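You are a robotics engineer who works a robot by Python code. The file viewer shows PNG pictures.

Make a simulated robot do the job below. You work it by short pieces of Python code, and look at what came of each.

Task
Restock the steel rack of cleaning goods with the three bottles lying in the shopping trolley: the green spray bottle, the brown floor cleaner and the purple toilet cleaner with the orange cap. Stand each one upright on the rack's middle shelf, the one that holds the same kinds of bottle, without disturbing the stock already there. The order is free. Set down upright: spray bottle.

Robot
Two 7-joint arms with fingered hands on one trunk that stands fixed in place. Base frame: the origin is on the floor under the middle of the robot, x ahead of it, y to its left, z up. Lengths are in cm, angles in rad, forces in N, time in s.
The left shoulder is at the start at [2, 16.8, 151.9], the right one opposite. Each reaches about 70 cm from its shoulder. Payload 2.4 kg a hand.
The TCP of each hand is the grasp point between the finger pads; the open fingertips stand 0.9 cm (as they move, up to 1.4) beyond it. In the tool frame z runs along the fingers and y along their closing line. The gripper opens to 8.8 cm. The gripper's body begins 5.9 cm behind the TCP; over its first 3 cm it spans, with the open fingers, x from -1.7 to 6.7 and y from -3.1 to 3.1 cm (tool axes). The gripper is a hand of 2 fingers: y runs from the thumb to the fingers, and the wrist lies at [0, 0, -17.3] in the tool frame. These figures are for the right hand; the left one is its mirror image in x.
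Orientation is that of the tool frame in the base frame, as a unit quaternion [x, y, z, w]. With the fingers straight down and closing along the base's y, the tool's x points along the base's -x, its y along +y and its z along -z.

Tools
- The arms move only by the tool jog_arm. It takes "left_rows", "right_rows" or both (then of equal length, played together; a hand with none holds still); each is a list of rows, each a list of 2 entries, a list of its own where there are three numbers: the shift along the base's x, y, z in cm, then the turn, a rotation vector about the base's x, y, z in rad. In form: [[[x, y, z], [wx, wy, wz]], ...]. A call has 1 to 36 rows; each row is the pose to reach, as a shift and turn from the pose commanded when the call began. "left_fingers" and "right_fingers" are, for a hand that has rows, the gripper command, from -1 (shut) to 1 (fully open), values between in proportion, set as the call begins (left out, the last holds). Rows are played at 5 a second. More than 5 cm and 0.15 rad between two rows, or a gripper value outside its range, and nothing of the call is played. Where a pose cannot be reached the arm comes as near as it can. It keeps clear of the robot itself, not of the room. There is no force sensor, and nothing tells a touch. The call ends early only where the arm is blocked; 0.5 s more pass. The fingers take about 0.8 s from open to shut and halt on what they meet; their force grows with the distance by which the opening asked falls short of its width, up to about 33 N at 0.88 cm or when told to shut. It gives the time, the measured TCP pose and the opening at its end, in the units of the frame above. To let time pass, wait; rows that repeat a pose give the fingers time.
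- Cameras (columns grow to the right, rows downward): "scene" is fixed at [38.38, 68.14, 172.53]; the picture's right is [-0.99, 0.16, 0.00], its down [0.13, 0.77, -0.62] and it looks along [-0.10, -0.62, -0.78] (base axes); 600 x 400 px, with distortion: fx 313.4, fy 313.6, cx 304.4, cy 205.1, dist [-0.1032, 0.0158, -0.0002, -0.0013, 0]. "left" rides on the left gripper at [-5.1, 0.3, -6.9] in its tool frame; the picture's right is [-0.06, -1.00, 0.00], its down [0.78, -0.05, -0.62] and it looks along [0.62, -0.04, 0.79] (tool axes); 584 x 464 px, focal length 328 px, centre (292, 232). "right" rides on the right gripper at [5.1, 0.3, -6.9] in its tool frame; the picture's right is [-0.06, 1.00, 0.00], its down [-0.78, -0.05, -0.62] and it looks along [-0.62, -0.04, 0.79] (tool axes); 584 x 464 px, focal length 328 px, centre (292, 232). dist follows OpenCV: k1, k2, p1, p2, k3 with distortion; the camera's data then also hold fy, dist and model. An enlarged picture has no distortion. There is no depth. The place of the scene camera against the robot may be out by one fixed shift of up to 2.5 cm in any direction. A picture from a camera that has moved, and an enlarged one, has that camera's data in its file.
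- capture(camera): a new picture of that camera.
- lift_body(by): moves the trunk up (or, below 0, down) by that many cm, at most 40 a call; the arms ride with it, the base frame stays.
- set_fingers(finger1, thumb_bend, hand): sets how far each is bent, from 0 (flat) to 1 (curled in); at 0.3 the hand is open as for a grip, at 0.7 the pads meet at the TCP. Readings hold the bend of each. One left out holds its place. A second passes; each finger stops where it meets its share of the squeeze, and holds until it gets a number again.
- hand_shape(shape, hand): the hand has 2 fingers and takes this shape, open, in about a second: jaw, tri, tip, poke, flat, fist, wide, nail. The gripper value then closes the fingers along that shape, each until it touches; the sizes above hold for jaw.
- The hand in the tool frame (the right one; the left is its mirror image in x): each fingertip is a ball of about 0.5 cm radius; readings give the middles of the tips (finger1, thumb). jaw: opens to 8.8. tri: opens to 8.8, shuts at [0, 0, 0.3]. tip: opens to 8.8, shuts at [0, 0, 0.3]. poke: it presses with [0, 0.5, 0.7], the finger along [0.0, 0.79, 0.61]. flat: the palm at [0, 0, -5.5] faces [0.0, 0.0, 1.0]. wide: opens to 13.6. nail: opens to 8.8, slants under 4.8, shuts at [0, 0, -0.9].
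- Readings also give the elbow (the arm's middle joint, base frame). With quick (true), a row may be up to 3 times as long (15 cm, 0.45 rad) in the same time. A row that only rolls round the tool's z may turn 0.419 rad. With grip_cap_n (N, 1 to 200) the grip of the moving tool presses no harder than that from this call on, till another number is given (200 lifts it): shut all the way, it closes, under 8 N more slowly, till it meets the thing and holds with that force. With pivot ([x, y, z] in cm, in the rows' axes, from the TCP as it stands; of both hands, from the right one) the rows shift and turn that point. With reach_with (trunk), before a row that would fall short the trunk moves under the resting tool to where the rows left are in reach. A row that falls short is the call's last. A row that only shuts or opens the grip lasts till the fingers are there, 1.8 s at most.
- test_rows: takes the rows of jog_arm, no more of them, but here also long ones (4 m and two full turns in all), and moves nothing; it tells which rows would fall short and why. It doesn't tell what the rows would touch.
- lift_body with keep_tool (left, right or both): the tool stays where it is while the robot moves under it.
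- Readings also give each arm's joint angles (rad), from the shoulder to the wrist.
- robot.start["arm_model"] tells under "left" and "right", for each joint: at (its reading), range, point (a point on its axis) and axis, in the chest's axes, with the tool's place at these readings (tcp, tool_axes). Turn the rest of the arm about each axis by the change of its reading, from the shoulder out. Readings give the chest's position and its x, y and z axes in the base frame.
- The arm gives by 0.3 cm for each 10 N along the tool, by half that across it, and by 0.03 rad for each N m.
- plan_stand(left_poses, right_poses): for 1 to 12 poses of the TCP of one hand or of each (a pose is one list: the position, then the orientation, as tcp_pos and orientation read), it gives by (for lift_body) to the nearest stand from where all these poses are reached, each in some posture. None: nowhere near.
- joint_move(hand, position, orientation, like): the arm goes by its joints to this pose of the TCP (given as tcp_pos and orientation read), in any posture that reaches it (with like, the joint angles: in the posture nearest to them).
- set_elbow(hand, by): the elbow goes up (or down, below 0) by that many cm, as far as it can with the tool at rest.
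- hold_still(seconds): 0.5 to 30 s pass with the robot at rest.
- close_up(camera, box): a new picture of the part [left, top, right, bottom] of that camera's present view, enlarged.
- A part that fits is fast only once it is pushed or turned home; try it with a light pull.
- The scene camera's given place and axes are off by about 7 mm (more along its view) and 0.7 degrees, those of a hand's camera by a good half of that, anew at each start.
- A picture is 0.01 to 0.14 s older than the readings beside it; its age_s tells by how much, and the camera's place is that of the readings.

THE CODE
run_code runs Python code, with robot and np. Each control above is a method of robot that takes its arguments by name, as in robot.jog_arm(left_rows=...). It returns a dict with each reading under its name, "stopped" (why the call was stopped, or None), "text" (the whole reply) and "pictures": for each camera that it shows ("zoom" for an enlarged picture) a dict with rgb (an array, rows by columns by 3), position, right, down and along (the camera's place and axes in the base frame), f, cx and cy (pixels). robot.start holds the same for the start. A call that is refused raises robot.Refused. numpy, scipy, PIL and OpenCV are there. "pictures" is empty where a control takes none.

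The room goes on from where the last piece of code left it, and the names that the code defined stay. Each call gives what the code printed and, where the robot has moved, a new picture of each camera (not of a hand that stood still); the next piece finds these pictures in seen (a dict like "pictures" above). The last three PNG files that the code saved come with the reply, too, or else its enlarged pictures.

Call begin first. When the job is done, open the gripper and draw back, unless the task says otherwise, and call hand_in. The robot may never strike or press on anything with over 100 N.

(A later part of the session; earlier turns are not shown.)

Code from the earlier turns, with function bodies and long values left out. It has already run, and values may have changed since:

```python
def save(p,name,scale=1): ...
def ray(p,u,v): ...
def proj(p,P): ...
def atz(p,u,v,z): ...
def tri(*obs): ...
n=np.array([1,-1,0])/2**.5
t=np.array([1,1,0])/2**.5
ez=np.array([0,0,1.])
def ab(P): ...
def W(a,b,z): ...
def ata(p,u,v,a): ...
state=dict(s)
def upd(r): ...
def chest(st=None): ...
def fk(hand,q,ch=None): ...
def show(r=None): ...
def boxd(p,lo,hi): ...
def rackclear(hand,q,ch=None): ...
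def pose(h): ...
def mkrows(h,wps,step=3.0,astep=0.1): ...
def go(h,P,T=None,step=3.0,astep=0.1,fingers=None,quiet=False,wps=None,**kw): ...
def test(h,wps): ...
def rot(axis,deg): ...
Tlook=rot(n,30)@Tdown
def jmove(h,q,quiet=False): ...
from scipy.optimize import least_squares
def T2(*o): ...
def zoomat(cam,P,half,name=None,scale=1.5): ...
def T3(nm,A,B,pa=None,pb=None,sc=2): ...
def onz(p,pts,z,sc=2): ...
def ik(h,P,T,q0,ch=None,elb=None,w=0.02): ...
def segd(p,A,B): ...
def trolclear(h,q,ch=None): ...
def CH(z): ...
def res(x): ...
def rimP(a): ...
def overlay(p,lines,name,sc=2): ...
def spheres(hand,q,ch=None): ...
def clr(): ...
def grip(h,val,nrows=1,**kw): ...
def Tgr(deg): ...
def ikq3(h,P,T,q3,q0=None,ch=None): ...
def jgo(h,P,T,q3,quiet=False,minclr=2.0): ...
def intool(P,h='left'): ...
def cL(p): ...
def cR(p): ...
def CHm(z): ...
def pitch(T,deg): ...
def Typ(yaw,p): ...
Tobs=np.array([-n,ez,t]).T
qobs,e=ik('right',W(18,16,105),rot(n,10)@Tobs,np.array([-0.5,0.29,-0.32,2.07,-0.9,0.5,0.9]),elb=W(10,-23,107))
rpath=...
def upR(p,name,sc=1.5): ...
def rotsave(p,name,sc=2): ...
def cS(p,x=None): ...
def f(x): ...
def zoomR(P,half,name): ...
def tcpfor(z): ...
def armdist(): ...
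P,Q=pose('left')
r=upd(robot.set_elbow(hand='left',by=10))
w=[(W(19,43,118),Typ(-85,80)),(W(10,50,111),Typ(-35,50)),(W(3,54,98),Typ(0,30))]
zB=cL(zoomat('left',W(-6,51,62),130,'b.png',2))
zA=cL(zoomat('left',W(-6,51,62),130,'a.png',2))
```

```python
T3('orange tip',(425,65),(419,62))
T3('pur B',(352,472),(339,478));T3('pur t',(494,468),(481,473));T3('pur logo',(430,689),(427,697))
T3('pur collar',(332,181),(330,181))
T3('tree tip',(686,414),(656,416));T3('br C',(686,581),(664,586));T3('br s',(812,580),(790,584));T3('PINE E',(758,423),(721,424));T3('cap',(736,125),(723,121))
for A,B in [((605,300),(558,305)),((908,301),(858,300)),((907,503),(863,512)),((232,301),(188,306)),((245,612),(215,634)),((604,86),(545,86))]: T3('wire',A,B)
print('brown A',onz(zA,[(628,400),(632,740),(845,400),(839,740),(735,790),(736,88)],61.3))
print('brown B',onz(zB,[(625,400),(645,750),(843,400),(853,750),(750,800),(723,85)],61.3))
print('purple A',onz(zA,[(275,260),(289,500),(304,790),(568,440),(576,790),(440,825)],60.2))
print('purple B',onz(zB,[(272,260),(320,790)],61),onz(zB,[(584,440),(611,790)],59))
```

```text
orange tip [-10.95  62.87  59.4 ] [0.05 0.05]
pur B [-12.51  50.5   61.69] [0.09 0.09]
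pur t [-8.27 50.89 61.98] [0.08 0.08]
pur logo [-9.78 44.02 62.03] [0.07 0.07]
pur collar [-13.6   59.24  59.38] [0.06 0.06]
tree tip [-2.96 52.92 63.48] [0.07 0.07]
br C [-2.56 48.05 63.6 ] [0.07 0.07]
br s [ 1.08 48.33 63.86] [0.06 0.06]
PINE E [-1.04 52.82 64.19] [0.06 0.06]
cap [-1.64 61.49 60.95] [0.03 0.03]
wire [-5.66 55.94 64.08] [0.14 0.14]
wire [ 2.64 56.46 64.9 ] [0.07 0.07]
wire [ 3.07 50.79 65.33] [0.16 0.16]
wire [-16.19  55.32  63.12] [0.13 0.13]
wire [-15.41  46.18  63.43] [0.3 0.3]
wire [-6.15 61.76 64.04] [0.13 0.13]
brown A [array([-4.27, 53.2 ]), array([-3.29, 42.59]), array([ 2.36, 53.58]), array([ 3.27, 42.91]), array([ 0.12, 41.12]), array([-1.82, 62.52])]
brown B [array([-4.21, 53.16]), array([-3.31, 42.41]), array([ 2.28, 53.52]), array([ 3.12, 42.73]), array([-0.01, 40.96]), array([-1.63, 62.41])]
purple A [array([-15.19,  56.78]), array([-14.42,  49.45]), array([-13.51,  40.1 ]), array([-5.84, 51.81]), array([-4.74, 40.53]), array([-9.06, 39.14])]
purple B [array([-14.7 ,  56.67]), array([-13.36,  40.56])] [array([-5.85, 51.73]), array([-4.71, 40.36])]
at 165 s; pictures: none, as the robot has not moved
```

```python
for A,B in [((908,301),(938,300)),((907,503),(943,511)),((232,301),(268,306)),((245,612),(294,632)),((604,86),(622,86)),((986,300),(1016,299)),((452,193),(477,192)),((608,790),(664,800))]: T3('wire',A,B)
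br_base=np.array([0.05,41.1]);br_dir=np.array([-1.72,62.5])-br_base;br_dir/=np.linalg.norm(br_dir);yb=np.degrees(np.arctan2(-br_dir[0],br_dir[1]));print(yb)
Gb=br_base+br_dir*9.4;print(Gb)
for pt in (0,8):
  for z in (112,109,106):
    q,e=ikq3('left',W(*Gb,59.4),Typ(yb,pt),-2.35,ch=CHm(z));print(pt,z,round(e,2),q,ab(fk('left',q,CHm(z))[2][3]),trolclear('left',q,CHm(z)))
for P in (W(56.7,20.5,110),W(53,20.5,110),W(46,20.5,110),W(46,8,110)):
  for yw in (-90,-100):
    for z in (130,124):
      for q3 in (-1.5,-2):
        q,e=ikq3('left',P,Typ(yw,88),q3,q0=[1.2,-0.2,-1.8,0.7,-1.5,-0.4,-1.5],ch=CHm(z));print(ab(P),yw,z,round(e,2),q,ab(fk('left',q,CHm(z))[2][3]),round(rackclear('left',q,CHm(z))[0],1))
```

```text
wire [ 5.08 56.75 58.34] [0.01 0.01]
wire [ 5.61 50.17 58.74] [0.1 0.1]
wire [-16.79  55.42  56.14] [0.07 0.07]
wire [-15.89  44.8   56.41] [0.24 0.24]
wire [-5.18 62.85 57.72] [0.07 0.07]
wire [ 7.54 56.92 58.52] [0.01 0.01]
wire [-9.76 59.33 57.22] [0.02 0.02]
wire [-3.18 39.67 57.51] [0.04 0.04]
4.72818775735401
[-0.72 50.47]
0 112 0.0 [ 1.05  0.63 -2.35  0.66 -0.76  0.53 -0.94] [-6.59 37.31 97.28] (np.float64(4.234027491424229), 'upper', 0)
0 109 0.0 [ 1.21  0.78 -2.35  0.96 -1.07  0.5  -0.68] [-8.55 39.71 98.01] (np.float64(4.872134874107658), 'upper', 0)
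0 106 0.0 [ 1.35  0.89 -2.35  1.17 -1.29  0.53 -0.49] [-10.43  41.06  97.87] (np.float64(4.032480851006564), 'upper', 0)
8 112 0.0 [ 1.1   0.69 -2.35  0.87 -1.32  0.37 -0.4 ] [-7.54 38.14 98.51] (np.float64(5.369424107931291), 'upper', 0)
8 109 0.0 [ 1.23  0.81 -2.35  1.11 -1.62  0.42 -0.15] [-9.33 39.96 98.62] (np.float64(5.290828886622796), 'upper', 0)
8 106 0.0 [ 1.36  0.92 -2.35  1.3  -1.78  0.49 -0.03] [-11.15  41.09  98.2 ] (np.float64(4.176420723237921), 'upper', 0)
[ 56.7  20.5 110. ] -90 130 1.59 [ 1.14 -0.39 -1.52  0.42 -1.65 -0.25 -1.86] [ 14.23  19.52 119.59] 5.4
[ 56.7  20.5 110. ] -90 130 1.64 [ 1.22 -0.39 -1.84  0.43 -1.31 -0.33 -1.86] [ 14.5   19.92 120.5 ] 5.4
[ 56.7  20.5 110. ] -90 124 0.0 [ 1.26 -0.34 -1.5   0.58 -1.05 -0.21 -2.41] [ 14.86  21.75 115.78] 4.8
[ 56.7  20.5 110. ] -90 124 0.0 [ 1.42 -0.37 -2.    0.58 -0.85 -0.35 -2.05] [ 15.57  21.81 118.42] 4.8
[ 56.7  20.5 110. ] -100 130 2.03 [ 1.16 -0.39 -1.51  0.33 -2.55 -0.3  -0.97] [ 14.39  19.69 120.08] 5.6
[ 56.7  20.5 110. ] -100 130 2.05 [ 1.23 -0.39 -1.89  0.34 -1.99 -0.35 -1.13] [ 14.54  20.02 120.68] 5.6
[ 56.7  20.5 110. ] -100 124 0.01 [ 1.28 -0.39 -1.5   0.37 -2.67 -0.25 -0.78] [ 15.42  20.72 116.56] 4.8
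[ 56.7  20.5 110. ] -100 124 0.09 [ 1.39 -0.39 -1.99  0.41 -1.86 -0.32 -1.08] [ 15.61  21.2  117.76] 4.8
[ 53.   20.5 110. ] -90 130 0.0 [ 1.08 -0.21 -1.5   0.77 -1.17 -0.3  -2.42] [ 11.78  23.61 117.58] 4.8
[ 53.   20.5 110. ] -90 130 0.0 [ 1.29 -0.24 -2.    0.77 -0.9  -0.5  -2.12] [ 13.33  24.12 121.41] 4.8
[ 53.   20.5 110. ] -90 124 0.0 [ 1.22 -0.11 -1.5   1.04 -0.55 -0.38 -2.96] [ 11.73  27.09 114.13] 4.8
[ 53.   20.5 110. ] -90 124 0.0 [ 1.51 -0.16 -2.    1.04 -0.56 -0.55 -2.36] [ 13.49  27.25 120.18] 4.8
[ 53.   20.5 110. ] -100 130 0.0 [ 1.11 -0.21 -1.5   0.65 -2.24 -0.24 -1.34] [ 12.05  23.83 118.26] 4.8
[ 53.   20.5 110. ] -100 130 0.0 [ 1.29 -0.24 -2.    0.65 -1.53 -0.42 -1.52] [ 13.22  24.2  121.22] 4.8
[ 53.   20.5 110. ] -100 124 0.0 [ 1.24 -0.09 -1.5   0.96 -1.08 -0.14 -2.42] [ 11.55  27.75 114.65] 4.8
[ 53.   20.5 110. ] -100 124 0.0 [ 1.5  -0.14 -2.    0.96 -1.07 -0.39 -1.89] [ 13.09  27.87 119.99] 4.8
[ 46.   20.5 110. ] -90 130 0.0 [ 1.    0.11 -1.5   1.36 -0.73 -0.48 -2.94] [  5.76  29.64 115.12] 4.8
[ 46.   20.5 110. ] -90 130 0.0 [ 1.35  0.05 -2.    1.36 -0.7  -0.73 -2.44] [  9.17  30.95 122.42] 4.8
[ 46.   20.5 110. ] -90 124 0.04 [ 1.25  0.16 -1.62  1.53 -0.45 -0.62 -2.99] [  7.09  32.71 114.34] 4.8
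[ 46.   20.5 110. ] -90 124 0.0 [ 1.55  0.08 -2.    1.53 -0.48 -0.77 -2.53] [  9.52  32.67 121.29] 4.8
[ 46.   20.5 110. ] -100 130 0.0 [ 1.04  0.14 -1.5   1.3  -1.04 -0.25 -2.61] [  5.46  30.59 115.89] 4.8
[ 46.   20.5 110. ] -100 130 0.0 [ 1.36  0.09 -2.    1.3  -1.02 -0.55 -2.15] [  8.52  31.73 122.65] 4.8
[ 46.   20.5 110. ] -100 124 0.01 [ 1.21  0.2  -1.54  1.48 -0.51 -0.33 -2.99] [  6.02  33.25 113.64] 4.8
[ 46.   20.5 110. ] -100 124 0.0 [ 1.55  0.13 -2.    1.48 -0.76 -0.56 -2.3 ] [  8.6   33.56 121.32] 4.8
[ 46.   8. 110.] -90 130 0.07 [ 1.01 -0.15 -1.69  1.37 -0.64 -0.81 -2.99] [ 10.01  24.09 115.22] 4.7
[ 46.   8. 110.] -90 130 0.0 [ 1.28 -0.22 -2.    1.37 -0.5  -0.97 -2.68] [ 12.93  24.58 120.93] 4.8
[ 46.   8. 110.] -90 124 0.05 [ 1.28 -0.14 -1.76  1.54 -0.39 -0.96 -2.99] [ 12.39  26.59 114.93] 4.8
[ 46.   8. 110.] -90 124 0.0 [ 1.53 -0.22 -2.    1.54 -0.28 -1.05 -2.68] [ 14.34  25.87 120.83] 4.8
[ 46.   8. 110.] -100 130 0.05 [ 0.99 -0.08 -1.61  1.37 -0.71 -0.54 -2.99] [  8.83  25.42 114.7 ] 4.8
[ 46.   8. 110.] -100 130 0.0 [ 1.3  -0.15 -2.    1.38 -0.65 -0.76 -2.55] [ 12.19  26.28 121.37] 4.8
[ 46.   8. 110.] -100 124 0.05 [ 1.26 -0.07 -1.71  1.55 -0.44 -0.7  -2.99] [ 11.14  28.25 114.5 ] 4.8
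[ 46.   8. 110.] -100 124 0.0 [ 1.54 -0.15 -2.    1.55 -0.43 -0.83 -2.59] [ 13.34  27.7  120.97] 4.8
at 165 s; pictures: none, as the robot has not moved
```

```python
def Tfl(yaw,p=0,roll=5.3): return rot(t,-roll)@Typ(yaw,p)
Tb=Tfl(yb,3);print(ab(Tb[:,2]))
Pb=W(Gb[0],Gb[1],61.0)
go('left',Pb-Tb[:,2]*34,Tb,fingers=0.1);clr()
r=upd(robot.lift_body(by=-9));show(r);clr()
r=upd(robot.lift_body(by=-8));show(r);clr()
jgo('left',Pb-Tb[:,2]*9,Tb,-2.2)
p=cL(robot.capture(camera='left')['pictures']['left'])
overlay(p,[[Pb+Tb@np.array([0,y,0]) for y in(-3.25,3.25)]]+[[Pb+Typ(yb,0)@np.array([x,y,0]) for x in(-5,9.4)] for y in (-3.3,0,3.3)],'a.png')
```

```text
[ 0.09  0.05 -0.99]
stopped: None
left tcp [31.88 37.06 94.63] ab [-3.66 48.75 94.63] gap 7.36 elb ab [-25.14  35.4  120.68] q [ 0.36  1.37 -0.7   1.77 -1.85  1.15 -0.36]
right tcp [ -4.09 -30.14  65.9 ] ab [ 18.42 -24.2   65.9 ] gap 8.79 elb ab [  7.64 -26.8  106.02] q [-0.74  0.29 -0.02  1.26  0.01 -0.54  0.02]
chest [0.93, 0.12, 126.54] [ 1.    0.   -0.03] t 166.2
left rack clear 28.8 ('hand', 1) trolley 14.6 ('upper', 4)
right rack clear 8.6 ('hand', 7) trolley 50.7 ('fore2', 0)
stopped: None
left tcp [31.81 37.07 85.68] ab [-3.72 48.71 85.68] gap 7.36 elb ab [-25.35  35.8  111.98] q [ 0.34  1.4  -0.68  1.8  -1.85  1.13 -0.34]
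right tcp [ -4.14 -30.18  56.97] ab [ 18.41 -24.27  56.97] gap 8.79 elb ab [  7.86 -25.85  97.13] q [-0.72  0.28 -0.01  1.26  0.   -0.53  0.01]
chest [1.63, 0.09, 117.55] [ 1.    0.   -0.06] t 167.8
left rack clear 29.3 ('hand', 1) trolley 9.4 ('upper', 4)
right rack clear 8.6 ('hand', 7) trolley 45.9 ('upper', 0)
stopped: None
left tcp [31.95 37.13 77.86] ab [-3.66 48.85 77.86] gap 7.36 elb ab [-25.24  36.1  104.83] q [ 0.29  1.44 -0.62  1.84 -1.84  1.1  -0.32]
right tcp [ -4.03 -30.21  48.9 ] ab [ 18.51 -24.21  48.9 ] gap 8.79 elb ab [  8.43 -25.72  89.49] q [-0.7   0.28 -0.01  1.25 -0.01 -0.51  0.03]
chest [2.55, 0.0, 109.63] [ 0.99 -0.   -0.1 ] t 169.4
left rack clear 29.6 ('hand', 7) trolley 4.1 ('upper', 3)
right rack clear 9.0 ('hand', 7) trolley 41.8 ('upper', 0)
None tcp [-1.46 49.91 69.94] gap 7.36 q [ 1.4   1.21 -2.1   1.55 -1.71  0.69 -0.27] elb [-18.4   40.02 104.91] clr 8.6 chest z 109.7
at 173 s; pictures: scene, right, left, a.png
```

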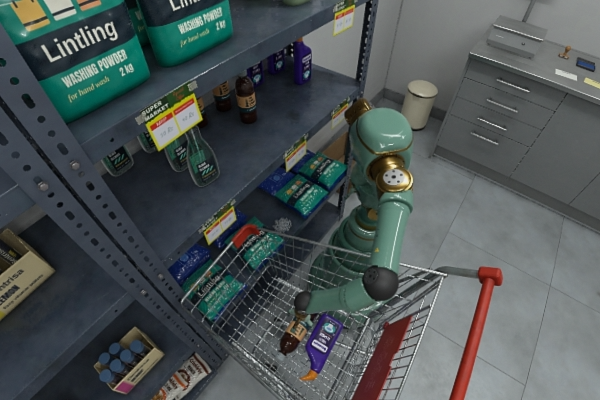

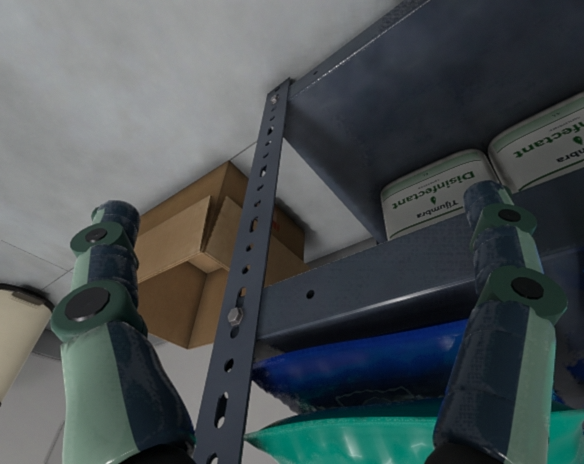

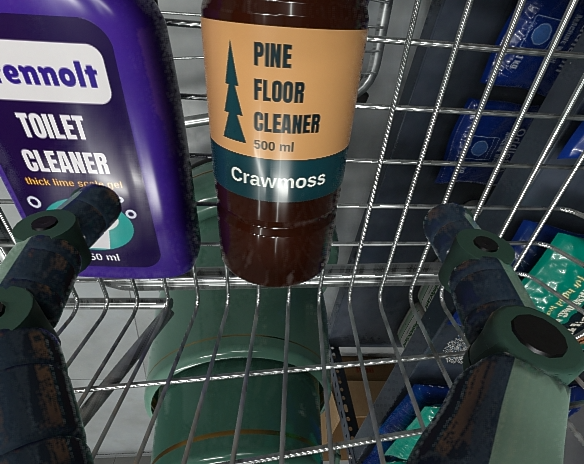

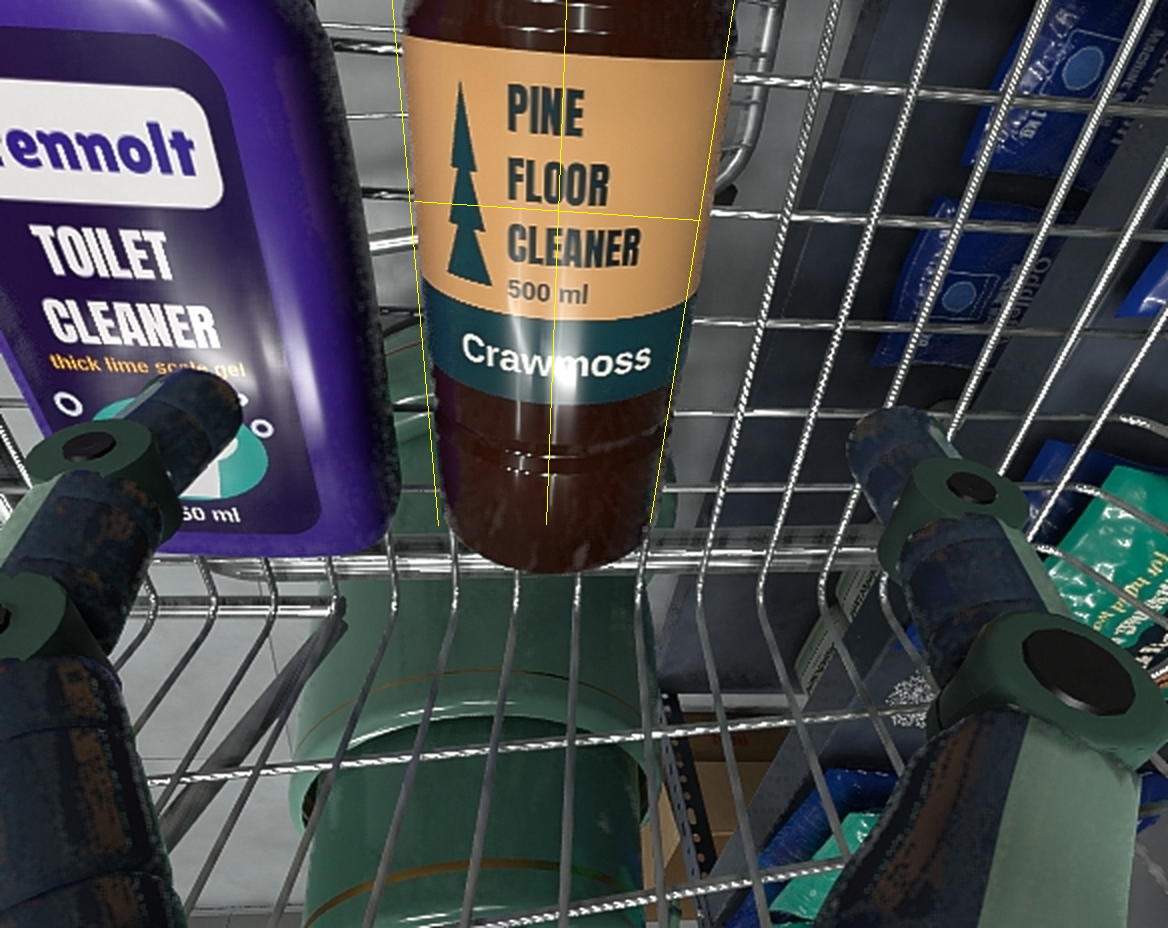

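```python
Pb2=Pb+Tb@np.array([0,-0.33,0])
jgo('left',Pb2-Tb[:,2]*2.6,Tb,-2.35)
print(state['left_fingertips'])
p=cL(robot.capture(camera='left')['pictures']['left'])
P,Q=pose('left')
overlay(p,[[P+Q.apply([0,state['left_fingertips'][i][1],z]) for z in(0.3,4.5)] for i in (0,1)]+[[Pb+Typ(yb,0)@np.array([x,y,0]) for x in(-5,9.4)] for y in (-3.25,0,3.25)],'a.png')
zs=zoomat('scene',Pb,40,'b.png',1.5)
```

```text
None tcp [-0.56 50.3  63.5 ] gap 7.36 q [ 1.3   1.   -2.23  1.28 -1.51  0.48 -0.37] elb [-13.39  40.99 101.63] clr 7.1 chest z 109.44
[[-0.01, 4.26, 0.32], [0.05, -4.28, 0.33]]
at 174 s; pictures: scene, left, a.png, b.png
```

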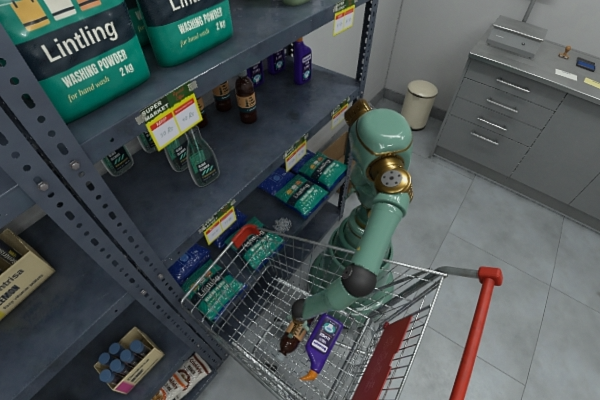

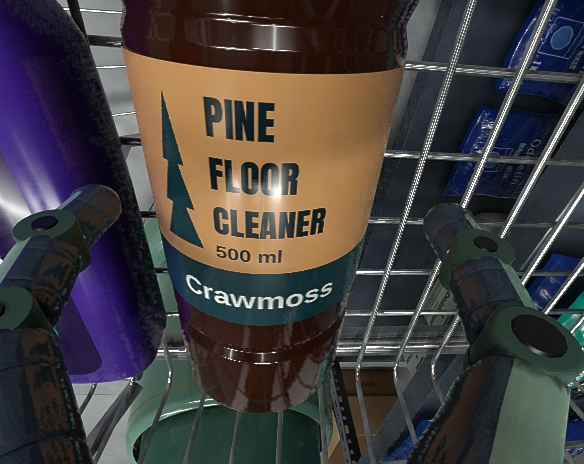

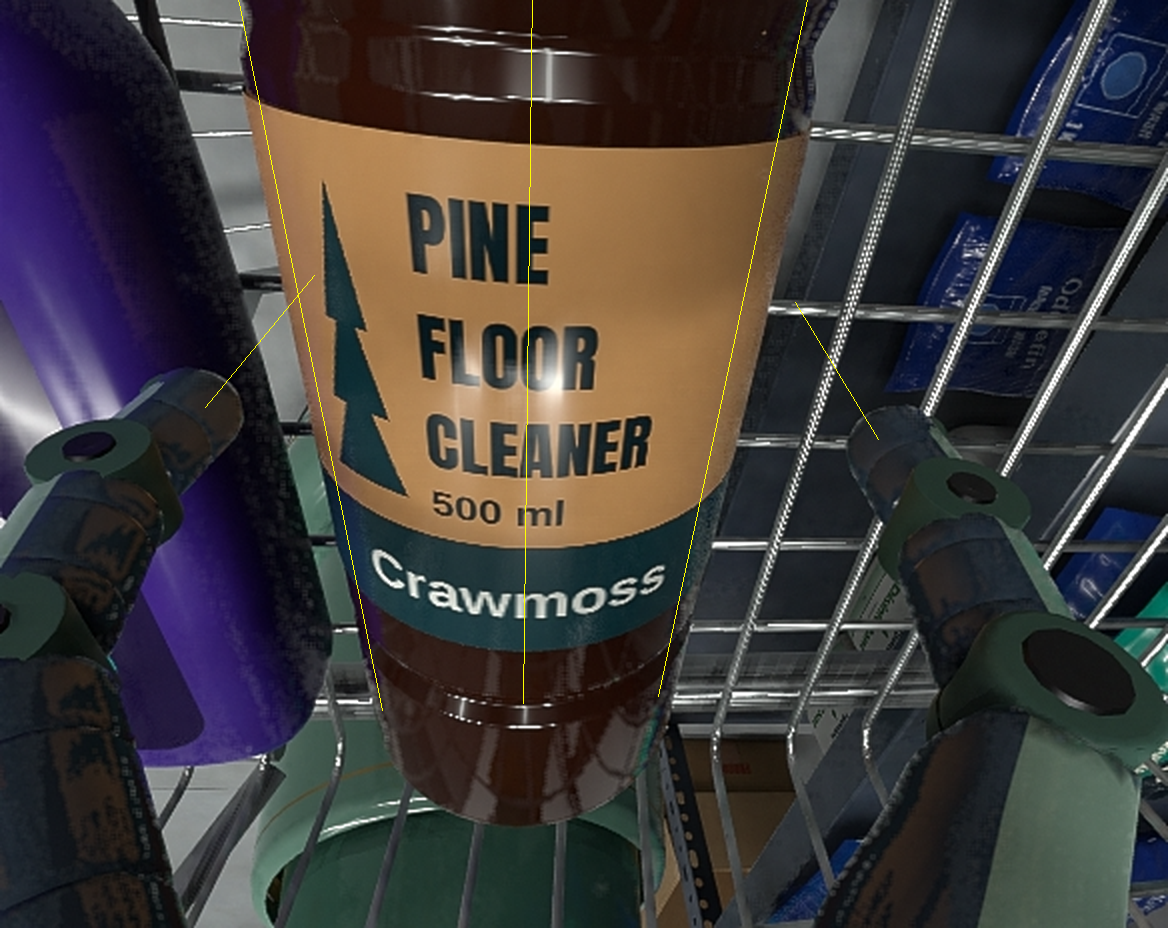

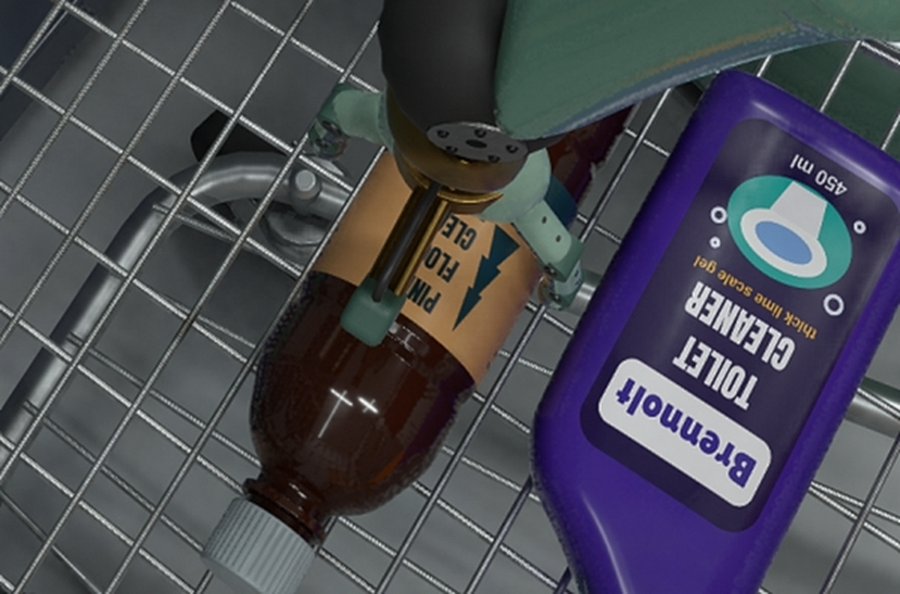

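```python
Pb2=Pb+Tb@np.array([0,-0.25,0])
jgo('left',Pb2-Tb[:,2]*0.3,Tb,-2.4)
jgo('left',Pb2+Tb[:,2]*1.45,Tb,-2.45)
print(state['left_fingertips'])
B0=cL(robot.capture(camera='left')['pictures']['left']);save(B0,'a.png',1.5)
r=grip('left',-1);show(r);clr();print(r['left_fingertips'],r['left_bend'])
zs=zoomat('scene',Pb,40,'b.png',1.5)
```

```text
None tcp [-0.6  50.55 61.35] gap 7.36 q [ 1.2   0.93 -2.19  1.16 -1.42  0.45 -0.46] elb [-12.54  40.1   99.63] clr 5.9 chest z 109.44
None tcp [-0.44 50.63 59.59] gap 7.36 q [ 1.24  0.8  -2.44  1.04 -1.02  0.33 -0.68] elb [-8.9  40.42 99.12] clr 5.7 chest z 109.44
[[-0.01, 4.26, 0.32], [0.05, -4.28, 0.33]]
stopped: None
left tcp [35.45 36.09 59.57] ab [-0.45 50.59 59.57] gap 4.61 elb ab [-9.21 40.38 99.26] q [ 1.24  0.8  -2.43  1.04 -1.02  0.32 -0.68]
right tcp [ -4.02 -30.17  48.86] ab [ 18.49 -24.18  48.86] gap 8.79 elb ab [  8.58 -25.82  89.21] q [-0.7   0.28 -0.01  1.25 -0.01 -0.5   0.03]
chest [2.69, 0.03, 109.44] [ 0.99 -0.   -0.1 ] t 177.6
left rack clear 25.4 ('hand', 7) trolley 5.6 ('upper', 0)
right rack clear 9.1 ('hand', 7) trolley 41.6 ('upper', 0)
[[0.0, 3.16, 0.38], [-0.04, -2.62, 0.21]] [0.46, 0.5]
at 178 s; pictures: scene, left, a.png, b.png
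```

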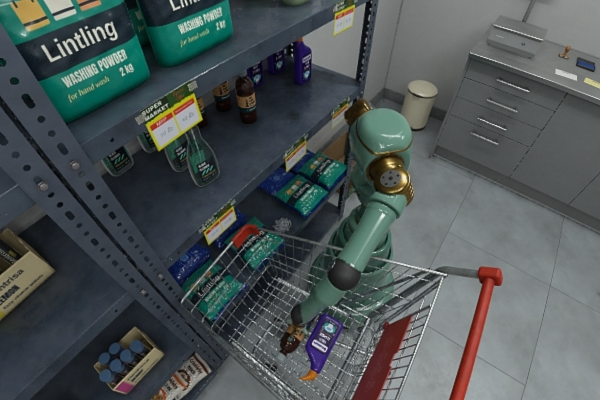

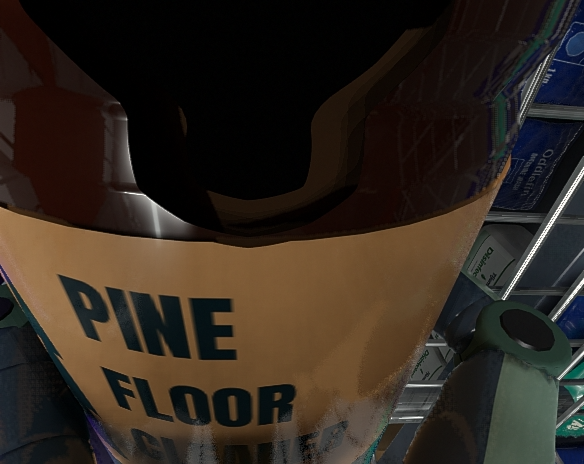

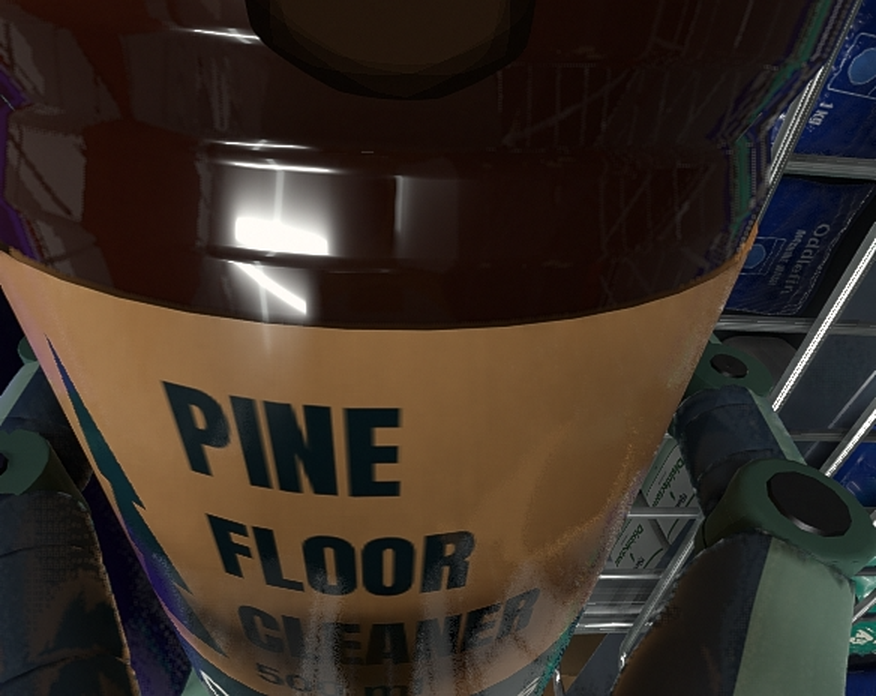

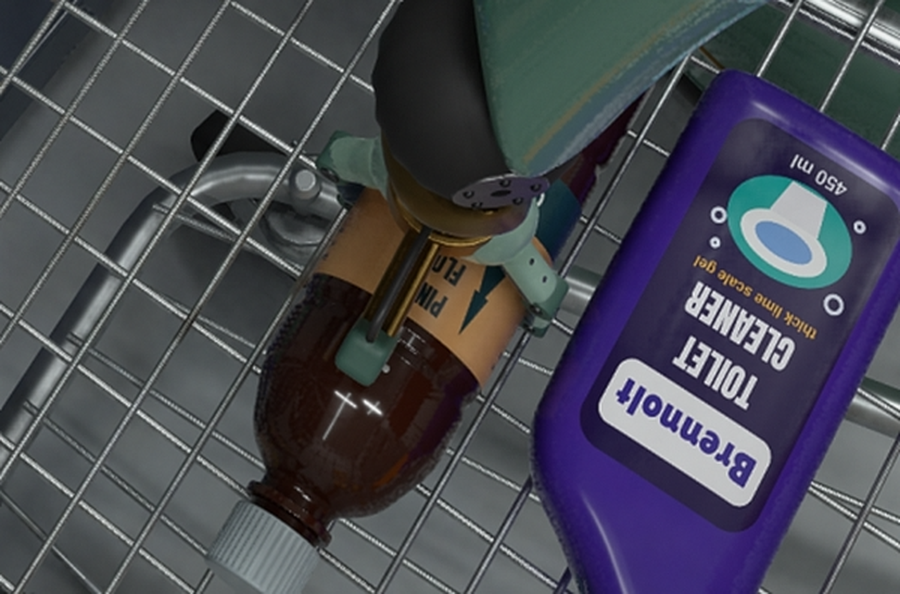

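```python
B1=seen['left']
go('left',pose('left')[0]-Tb[:,2]*5,None,step=0.8);clr()
upd(robot.hold_still(seconds=1.0));print(state['left_finger_gap'],state['left_fingertips'])
zs=zoomat('scene',Pb+[0,0,4],50,'b.png',1.5)
```

```text
stopped: None
left tcp [34.97 36.21 64.43] ab [-0.88 50.33 64.43] gap 4.59 elb ab [-12.25  41.3  103.51] q [ 1.45  0.95 -2.47  1.32 -1.4   0.39 -0.36]
right tcp [ -4.02 -30.17  48.86] ab [ 18.49 -24.18  48.86] gap 8.79 elb ab [  8.56 -25.72  89.85] q [-0.69  0.28 -0.01  1.24 -0.01 -0.5   0.03]
chest [2.78, 0.18, 109.76] [ 0.99 -0.   -0.1 ] t 180.2
left rack clear 26.0 ('hand', 7) trolley 8.7 ('upper', 0)
right rack clear 9.1 ('hand', 7) trolley 41.6 ('upper', 0)
4.59 [[-0.08, 3.23, 0.14], [-0.04, -2.62, 0.21]]
at 181 s; pictures: scene, left, b.png
```

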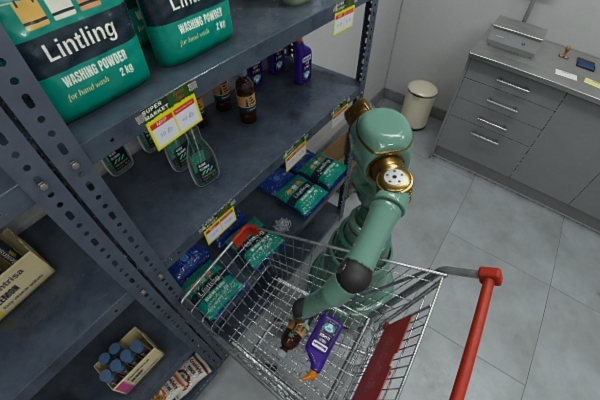

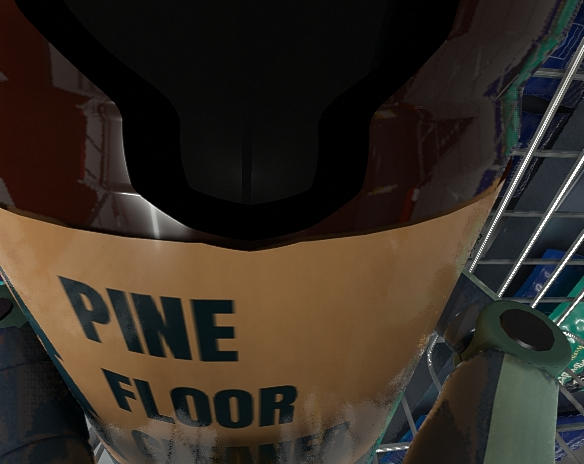

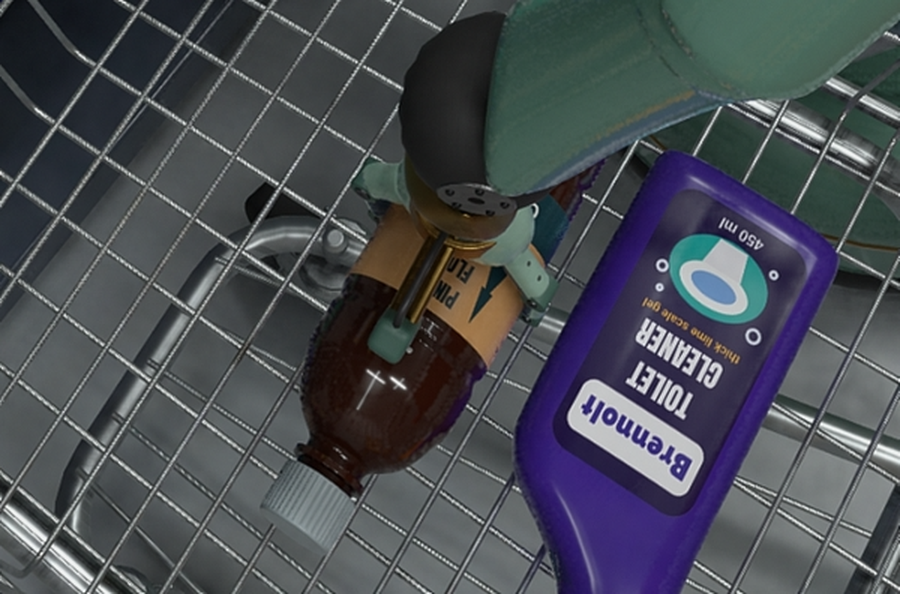

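```python
go('left',W(4,51,82),Typ(0,15),step=1.5,astep=0.05);clr()
r=upd(robot.lift_body(by=15));show(r);clr()
w=[(W(8,51,106),Typ(-10,40)),(W(14,47,112),Typ(-50,70)),(W(22,39,114),Typ(-92,90))]
print(test('left',w))
go('left',None,wps=w,step=1.5,astep=0.08);clr();print(state['left_fingertips'])
zs=cS(zoomat('scene',W(20,39,113),60,'b.png',1.5))
```

```text
stopped: None
left tcp [38.81 33.11 82.13] ab [ 4.03 50.86 82.13] gap 4.51 elb ab [-18.02  40.45 109.  ] q [ 1.73  1.24 -2.03  1.87 -1.96  1.16 -0.02]
right tcp [ -4.02 -30.17  48.85] ab [ 18.49 -24.18  48.85] gap 8.79 elb ab [  8.38 -25.65  89.55] q [-0.7   0.28 -0.01  1.25 -0.01 -0.5   0.03]
chest [2.72, 0.11, 109.56] [ 0.99 -0.   -0.1 ] t 184.2
left rack clear 22.6 ('hand', 1) trolley 10.7 ('upper', 0)
right rack clear 9.1 ('hand', 7) trolley 41.6 ('upper', 0)
stopped: None
left tcp [38.92 33.19 97.02] ab [ 4.05 50.99 97.02] gap 4.47 elb ab [-18.96  38.84 119.27] q [ 1.13  1.21 -1.36  1.79 -2.05  1.33 -0.14]
right tcp [ -4.04 -30.16  63.97] ab [ 18.47 -24.18  63.97] gap 8.79 elb ab [  7.73 -26.48 103.96] q [-0.74  0.28 -0.02  1.27  0.   -0.55  0.02]
chest [1.12, 0.02, 124.41] [ 1.    0.   -0.04] t 186.6
left rack clear 20.6 ('hand', 1) trolley 18.4 ('upper', 4)
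right rack clear 8.6 ('hand', 7) trolley 49.9 ('upper', 0)
every row is in reach
left fingertips at the last pose, as now bent (base frame): [[45.5, 13.9, 114.1], [41.4, 10.1, 114.1]]
stopped: None
left tcp [ 43.14  11.99 113.98] ab [ 22.03  38.98 113.98] gap 4.01 elb ab [-20.23  37.63 116.08] q [ 0.74  1.18 -0.96  2.08 -2.25 -0.05 -1.26]
right tcp [ -4.04 -30.2   64.  ] ab [ 18.5  -24.21  64.  ] gap 8.79 elb ab [  7.65 -26.73 104.01] q [-0.74  0.28 -0.02  1.27  0.   -0.55  0.02]
chest [1.1, -0.02, 124.46] [ 1.    0.   -0.04] t 192.9
left rack clear 15.0 ('hand', 1) trolley 15.7 ('upper', 4)
right rack clear 8.6 ('hand', 7) trolley 50.0 ('upper', 0)
[[0.01, 2.58, -0.07], [0.06, -2.47, 0.09]]
at 193 s; pictures: scene, right, left, b.png
```

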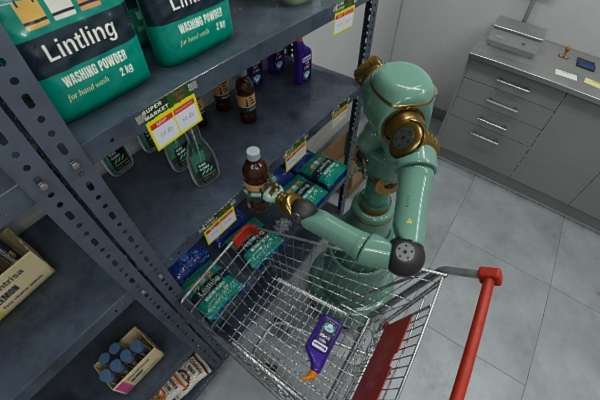

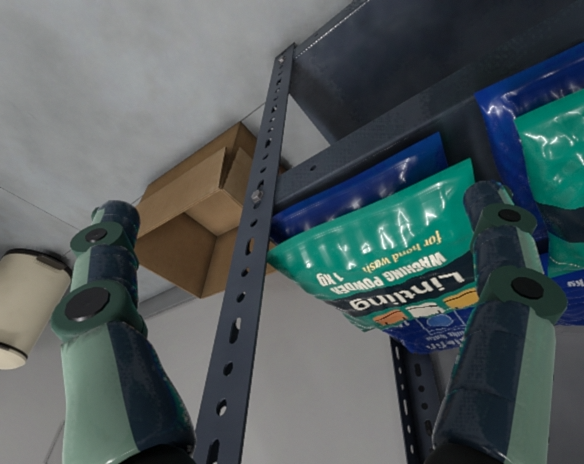

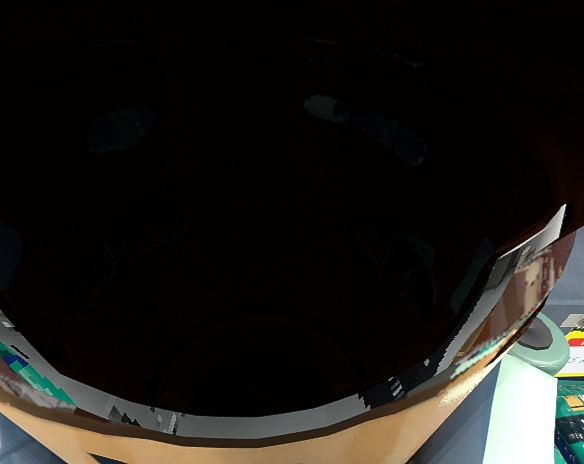

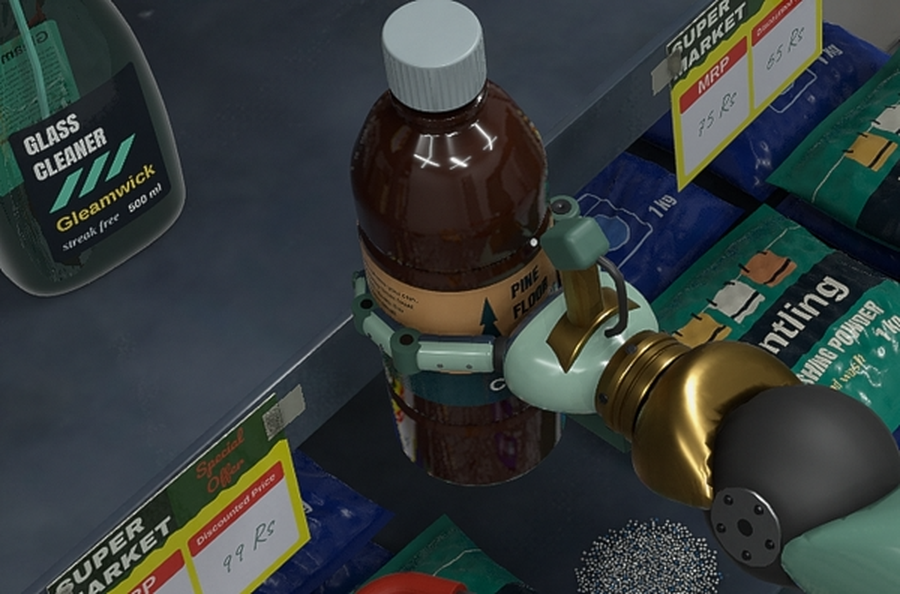

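```python
qobs2,e=ik('right',W(19,11,103),rot(n,12)@Tobs,qobs,elb=W(9,-25,102));print(qobs2,e,rackclear('right',qobs2))
for q in rpath[1:4]+[qobs2]:
    print(rackclear('right',q));jmove('right',q)
go('left',W(29,34,114),Typ(-92,90),step=1.5);clr();print(armdist(),state['left_fingertips'])
Ro=cR(robot.capture(camera='right')['pictures']['right']);rotsave(Ro,'a.png')
zs=cS(zoomat('scene',W(27,34,115),60,'b.png',2))
```

```text
[-0.78  0.3  -0.14  2.32 -0.89  0.57  1.02] 0.002113594199938574 (np.float64(7.5035385067135), 'hand', 1)
(np.float64(7.469185193852201), 'hand', 7)
right jmove None [-0.69  0.22 -0.11  1.38 -0.07 -0.29  0.15] err 0.053 elb [  6.93 -24.64 102.94] tcp [ 19.74 -11.    64.84]
(np.float64(8.615329317096414), 'hand', 7)
right jmove None [-0.6   0.23 -0.28  1.56 -0.14  0.06  0.25] err 0.255 elb [  8.02 -23.45 101.67] tcp [21.38  5.21 73.35]
(np.float64(9.377652365692462), 'hand', 1)
right jmove None [-0.57  0.27 -0.33  1.84 -0.68  0.35  0.78] err 0.023 elb [  9.17 -23.45 101.63] tcp [20.04 14.33 87.43]
(np.float64(7.558164452232363), 'hand', 1)
right jmove None [-0.79  0.34 -0.15  2.33 -0.83  0.55  0.96] err 0.064 elb [  7.74 -28.23 105.26] tcp [ 18.99  11.11 103.05]
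stopped: None
left tcp [ 44.48   3.48 114.  ] ab [ 28.99  33.91 114.  ] gap 4.01 elb ab [-12.67  35.3  107.82] q [ 0.6   0.75 -0.72  2.07 -2.45  0.33 -1.3 ]
right tcp [ 21.28  -5.58 103.05] ab [ 18.99  11.1  103.05] gap 8.79 elb ab [  8.17 -27.94 105.1 ] q [-0.79  0.35 -0.15  2.33 -0.83  0.55  0.97]
chest [1.11, 0.04, 124.58] [ 1.    0.   -0.04] t 200.2
left rack clear 12.2 ('hand', 1) trolley 11.5 ('upper', 0)
right rack clear 7.6 ('hand', 1) trolley 23.8 ('hand', 0)
(np.float64(18.663895858027214), 'hand', 'hand') [[0.01, 2.58, -0.07], [0.0, -2.39, 0.1]]
at 200 s; pictures: scene, right, left, a.png, b.png
```

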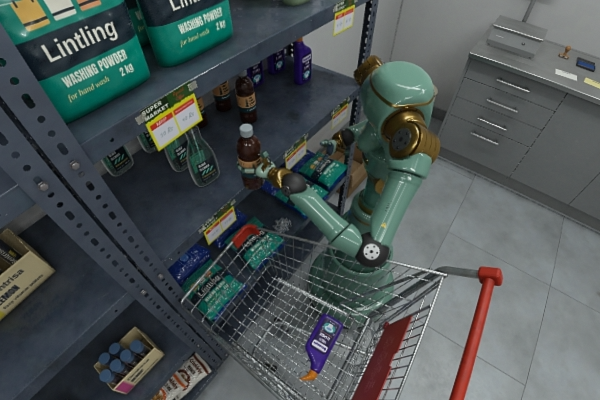

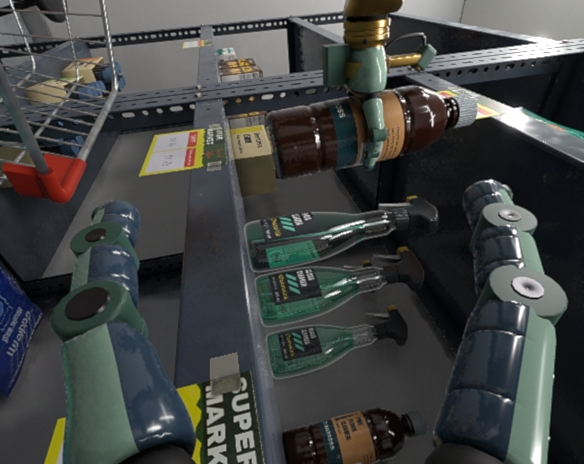

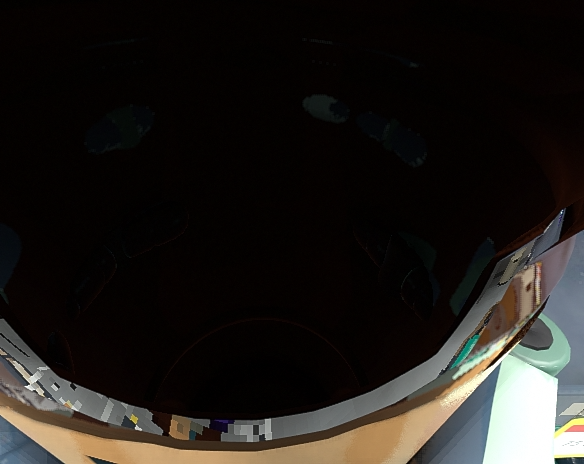

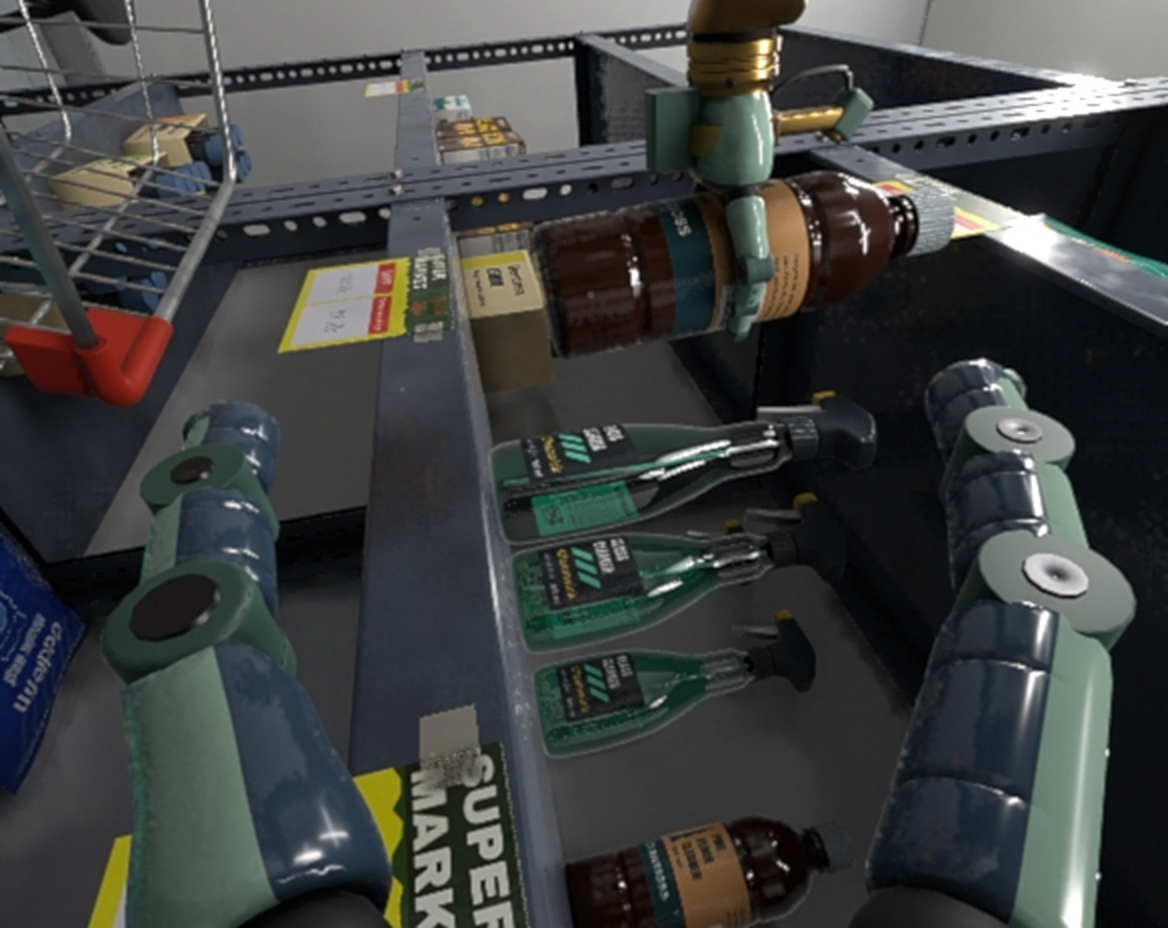

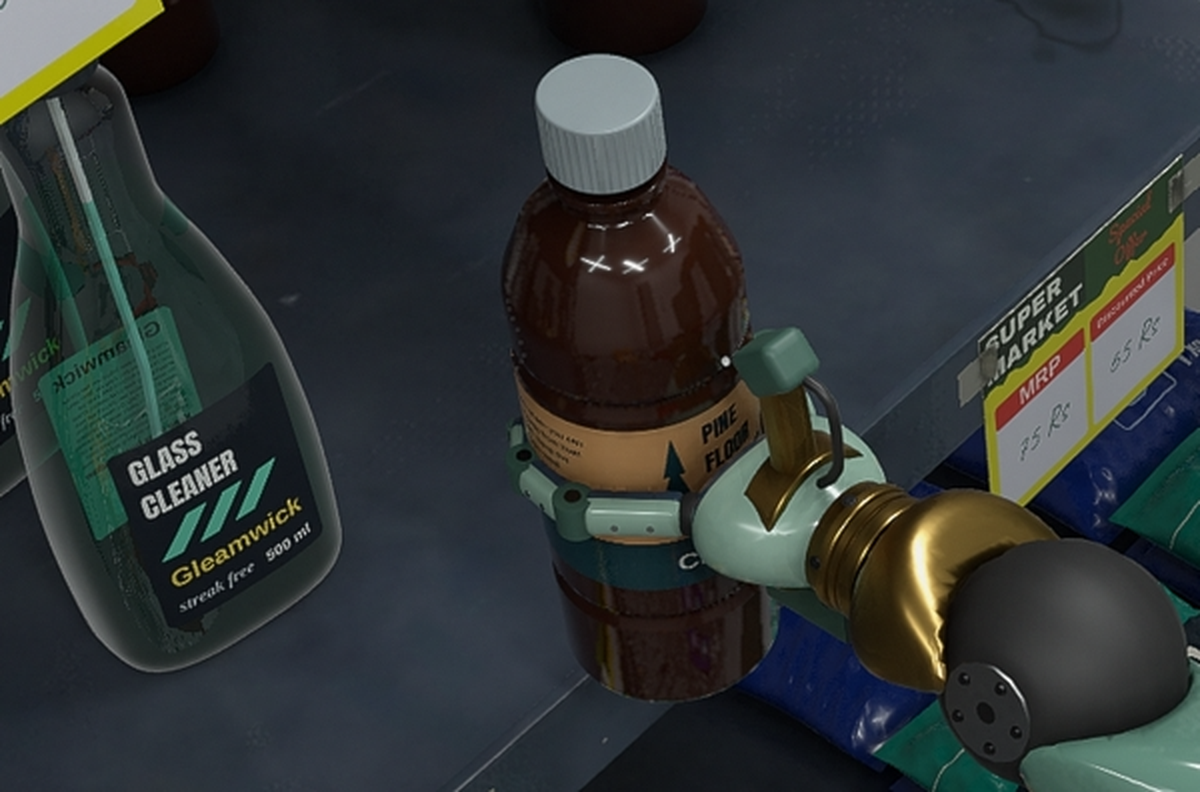

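```python
c1=T3('cap top',(946,216),(598,94),Ro,zs)
# cylinder fit from silhouettes
sil=[(Ro,560,219),(Ro,650,203),(Ro,780,180),(Ro,590,355),(Ro,670,339),(Ro,795,315),(zs,516,380),(zs,553,570),(zs,565,630),(zs,752,335),(zs,779,615)]
def axis_of(x): 
    A=W(x[0],x[1],114);D=ez+n*x[2]+t*x[3];return A,D/np.linalg.norm(D)
def f(x):
    A,D=axis_of(x);out=[]
    for p,u,v in sil:
        o,d=ray(p,u/2,v/2);c=np.cross(d,D);out.append(abs((A-o)@c)/np.linalg.norm(c)-3.23)
    e=W(*c1)-A;e=e-D*(e@D);return out+list(e*0.7)
o=least_squares(f,[26.5,34,0,0]);print(o.x,np.degrees(o.x[2:]),np.array(o.fun))
A,D=axis_of(o.x)
def online(p,u,v,A,D):
    o_,d=ray(p,u,v);M=np.array([D,-d]).T;x=np.linalg.lstsq(M,o_-A,rcond=None)[0];return A+D*x[0]
bb=online(Ro,546/2,290/2,A,D);print('base',ab(bb),'len',c1[2]-bb[2],'tool',intool(bb),'axis tool',pose('left')[1].inv().apply(D))
brB=intool(bb);brD=pose('left')[1].inv().apply(D)
for u,v in [(470,400),(505,650),(530,880)]: print('edge',ab(ata(Ro,u/2,v/2,31.2)))
print('spray base',ab(ata(Ro,497/2,495/2,43.3)))
```

```text
cap top [ 25.8   34.52 126.2 ] [0.1 0.1]
[26.46 34.4  -0.04  0.01] [-2.57  0.44] [ 0.04  0.02 -0.01  0.    0.02  0.09  0.04  0.   -0.02  0.01 -0.02 -0.04  0.07 -0.  ]
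base [ 26.85  34.33 105.29] len 20.905917776725403 tool [ 8.71  0.32 -2.14] axis tool [-1.    0.01 -0.05]
edge [ 31.2   33.03 100.73]
edge [ 31.2   17.65 100.81]
edge [ 31.2   10.94 100.68]
spray base [ 43.3   39.91 100.99]
at 200 s; pictures: none, as the robot has not moved
```

```python
Tpb=Typ(-95,87.3)
go('left',W(31,33,113),Tpb,step=1.5,quiet=True)
r=upd(robot.set_elbow(hand='left',by=16));show(r);clr()
q=np.array(state['left_joint angles'])
for P in [W(35,27,112),W(39,22,112),W(44,21,112),W(49,20.7,112),W(54.8,20.5,111.5),W(54.8,20.5,109.3)]:
    q,e=ikq3('left',P,Tpb,-1.9,q0=q);print(ab(P),round(e,2),q,ab(fk('left',q)[2][3]),rackclear('left',q))
```

```text
stopped: None
left tcp [ 45.24   1.58 113.08] ab [ 30.87  33.11 113.08] gap 4.01 elb ab [-10.97  38.13 111.89] q [ 0.89  0.81 -1.08  2.   -2.81  0.24 -0.8 ]
right tcp [ 21.32  -5.59 103.04] ab [ 19.03  11.12 103.04] gap 8.79 elb ab [  7.5  -27.82 104.73] q [-0.79  0.33 -0.14  2.33 -0.85  0.56  0.99]
chest [1.08, 0.04, 124.47] [ 1.    0.   -0.04] t 202.1
left rack clear 10.4 ('hand', 1) trolley 16.7 ('upper', 0)
right rack clear 7.7 ('hand', 1) trolley 23.8 ('hand', 0)
[ 35.  27. 112.] 0.44 [ 0.82  0.57 -1.04  1.96 -2.85  0.39 -0.91] [ -5.99  35.19 108.38] (np.float64(7.660153889666603), 'hand', 1)
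[ 39.  22. 112.] 0.51 [ 0.71  0.29 -0.95  1.87 -2.85  0.52 -1.13] [ -1.05  30.18 104.78] (np.float64(6.98026631492759), 'hand', 1)
[ 44.  21. 112.] 0.56 [ 0.8   0.13 -0.98  1.64 -2.85  0.46 -1.15] [  3.39  28.57 106.01] (np.float64(6.977455558754656), 'hand', 1)
[ 49.   20.7 112. ] 0.57 [ 0.94 -0.   -1.05  1.34 -2.85  0.34 -1.09] [  7.59  27.51 108.89] (np.float64(6.9931336618557225), 'hand', 1)
[ 54.8  20.5 111.5] 0.53 [ 1.14 -0.22 -1.19  0.83 -2.85  0.09 -0.94] [ 12.74  24.42 113.83] (np.float64(6.505165032129213), 'hand', 1)
[ 54.8  20.5 109.3] 0.5 [ 1.1  -0.25 -1.17  0.75 -2.85  0.02 -0.99] [ 12.8   23.42 113.03] (np.float64(4.268793897080826), 'hand', 1)
at 202 s; pictures: scene, left
```

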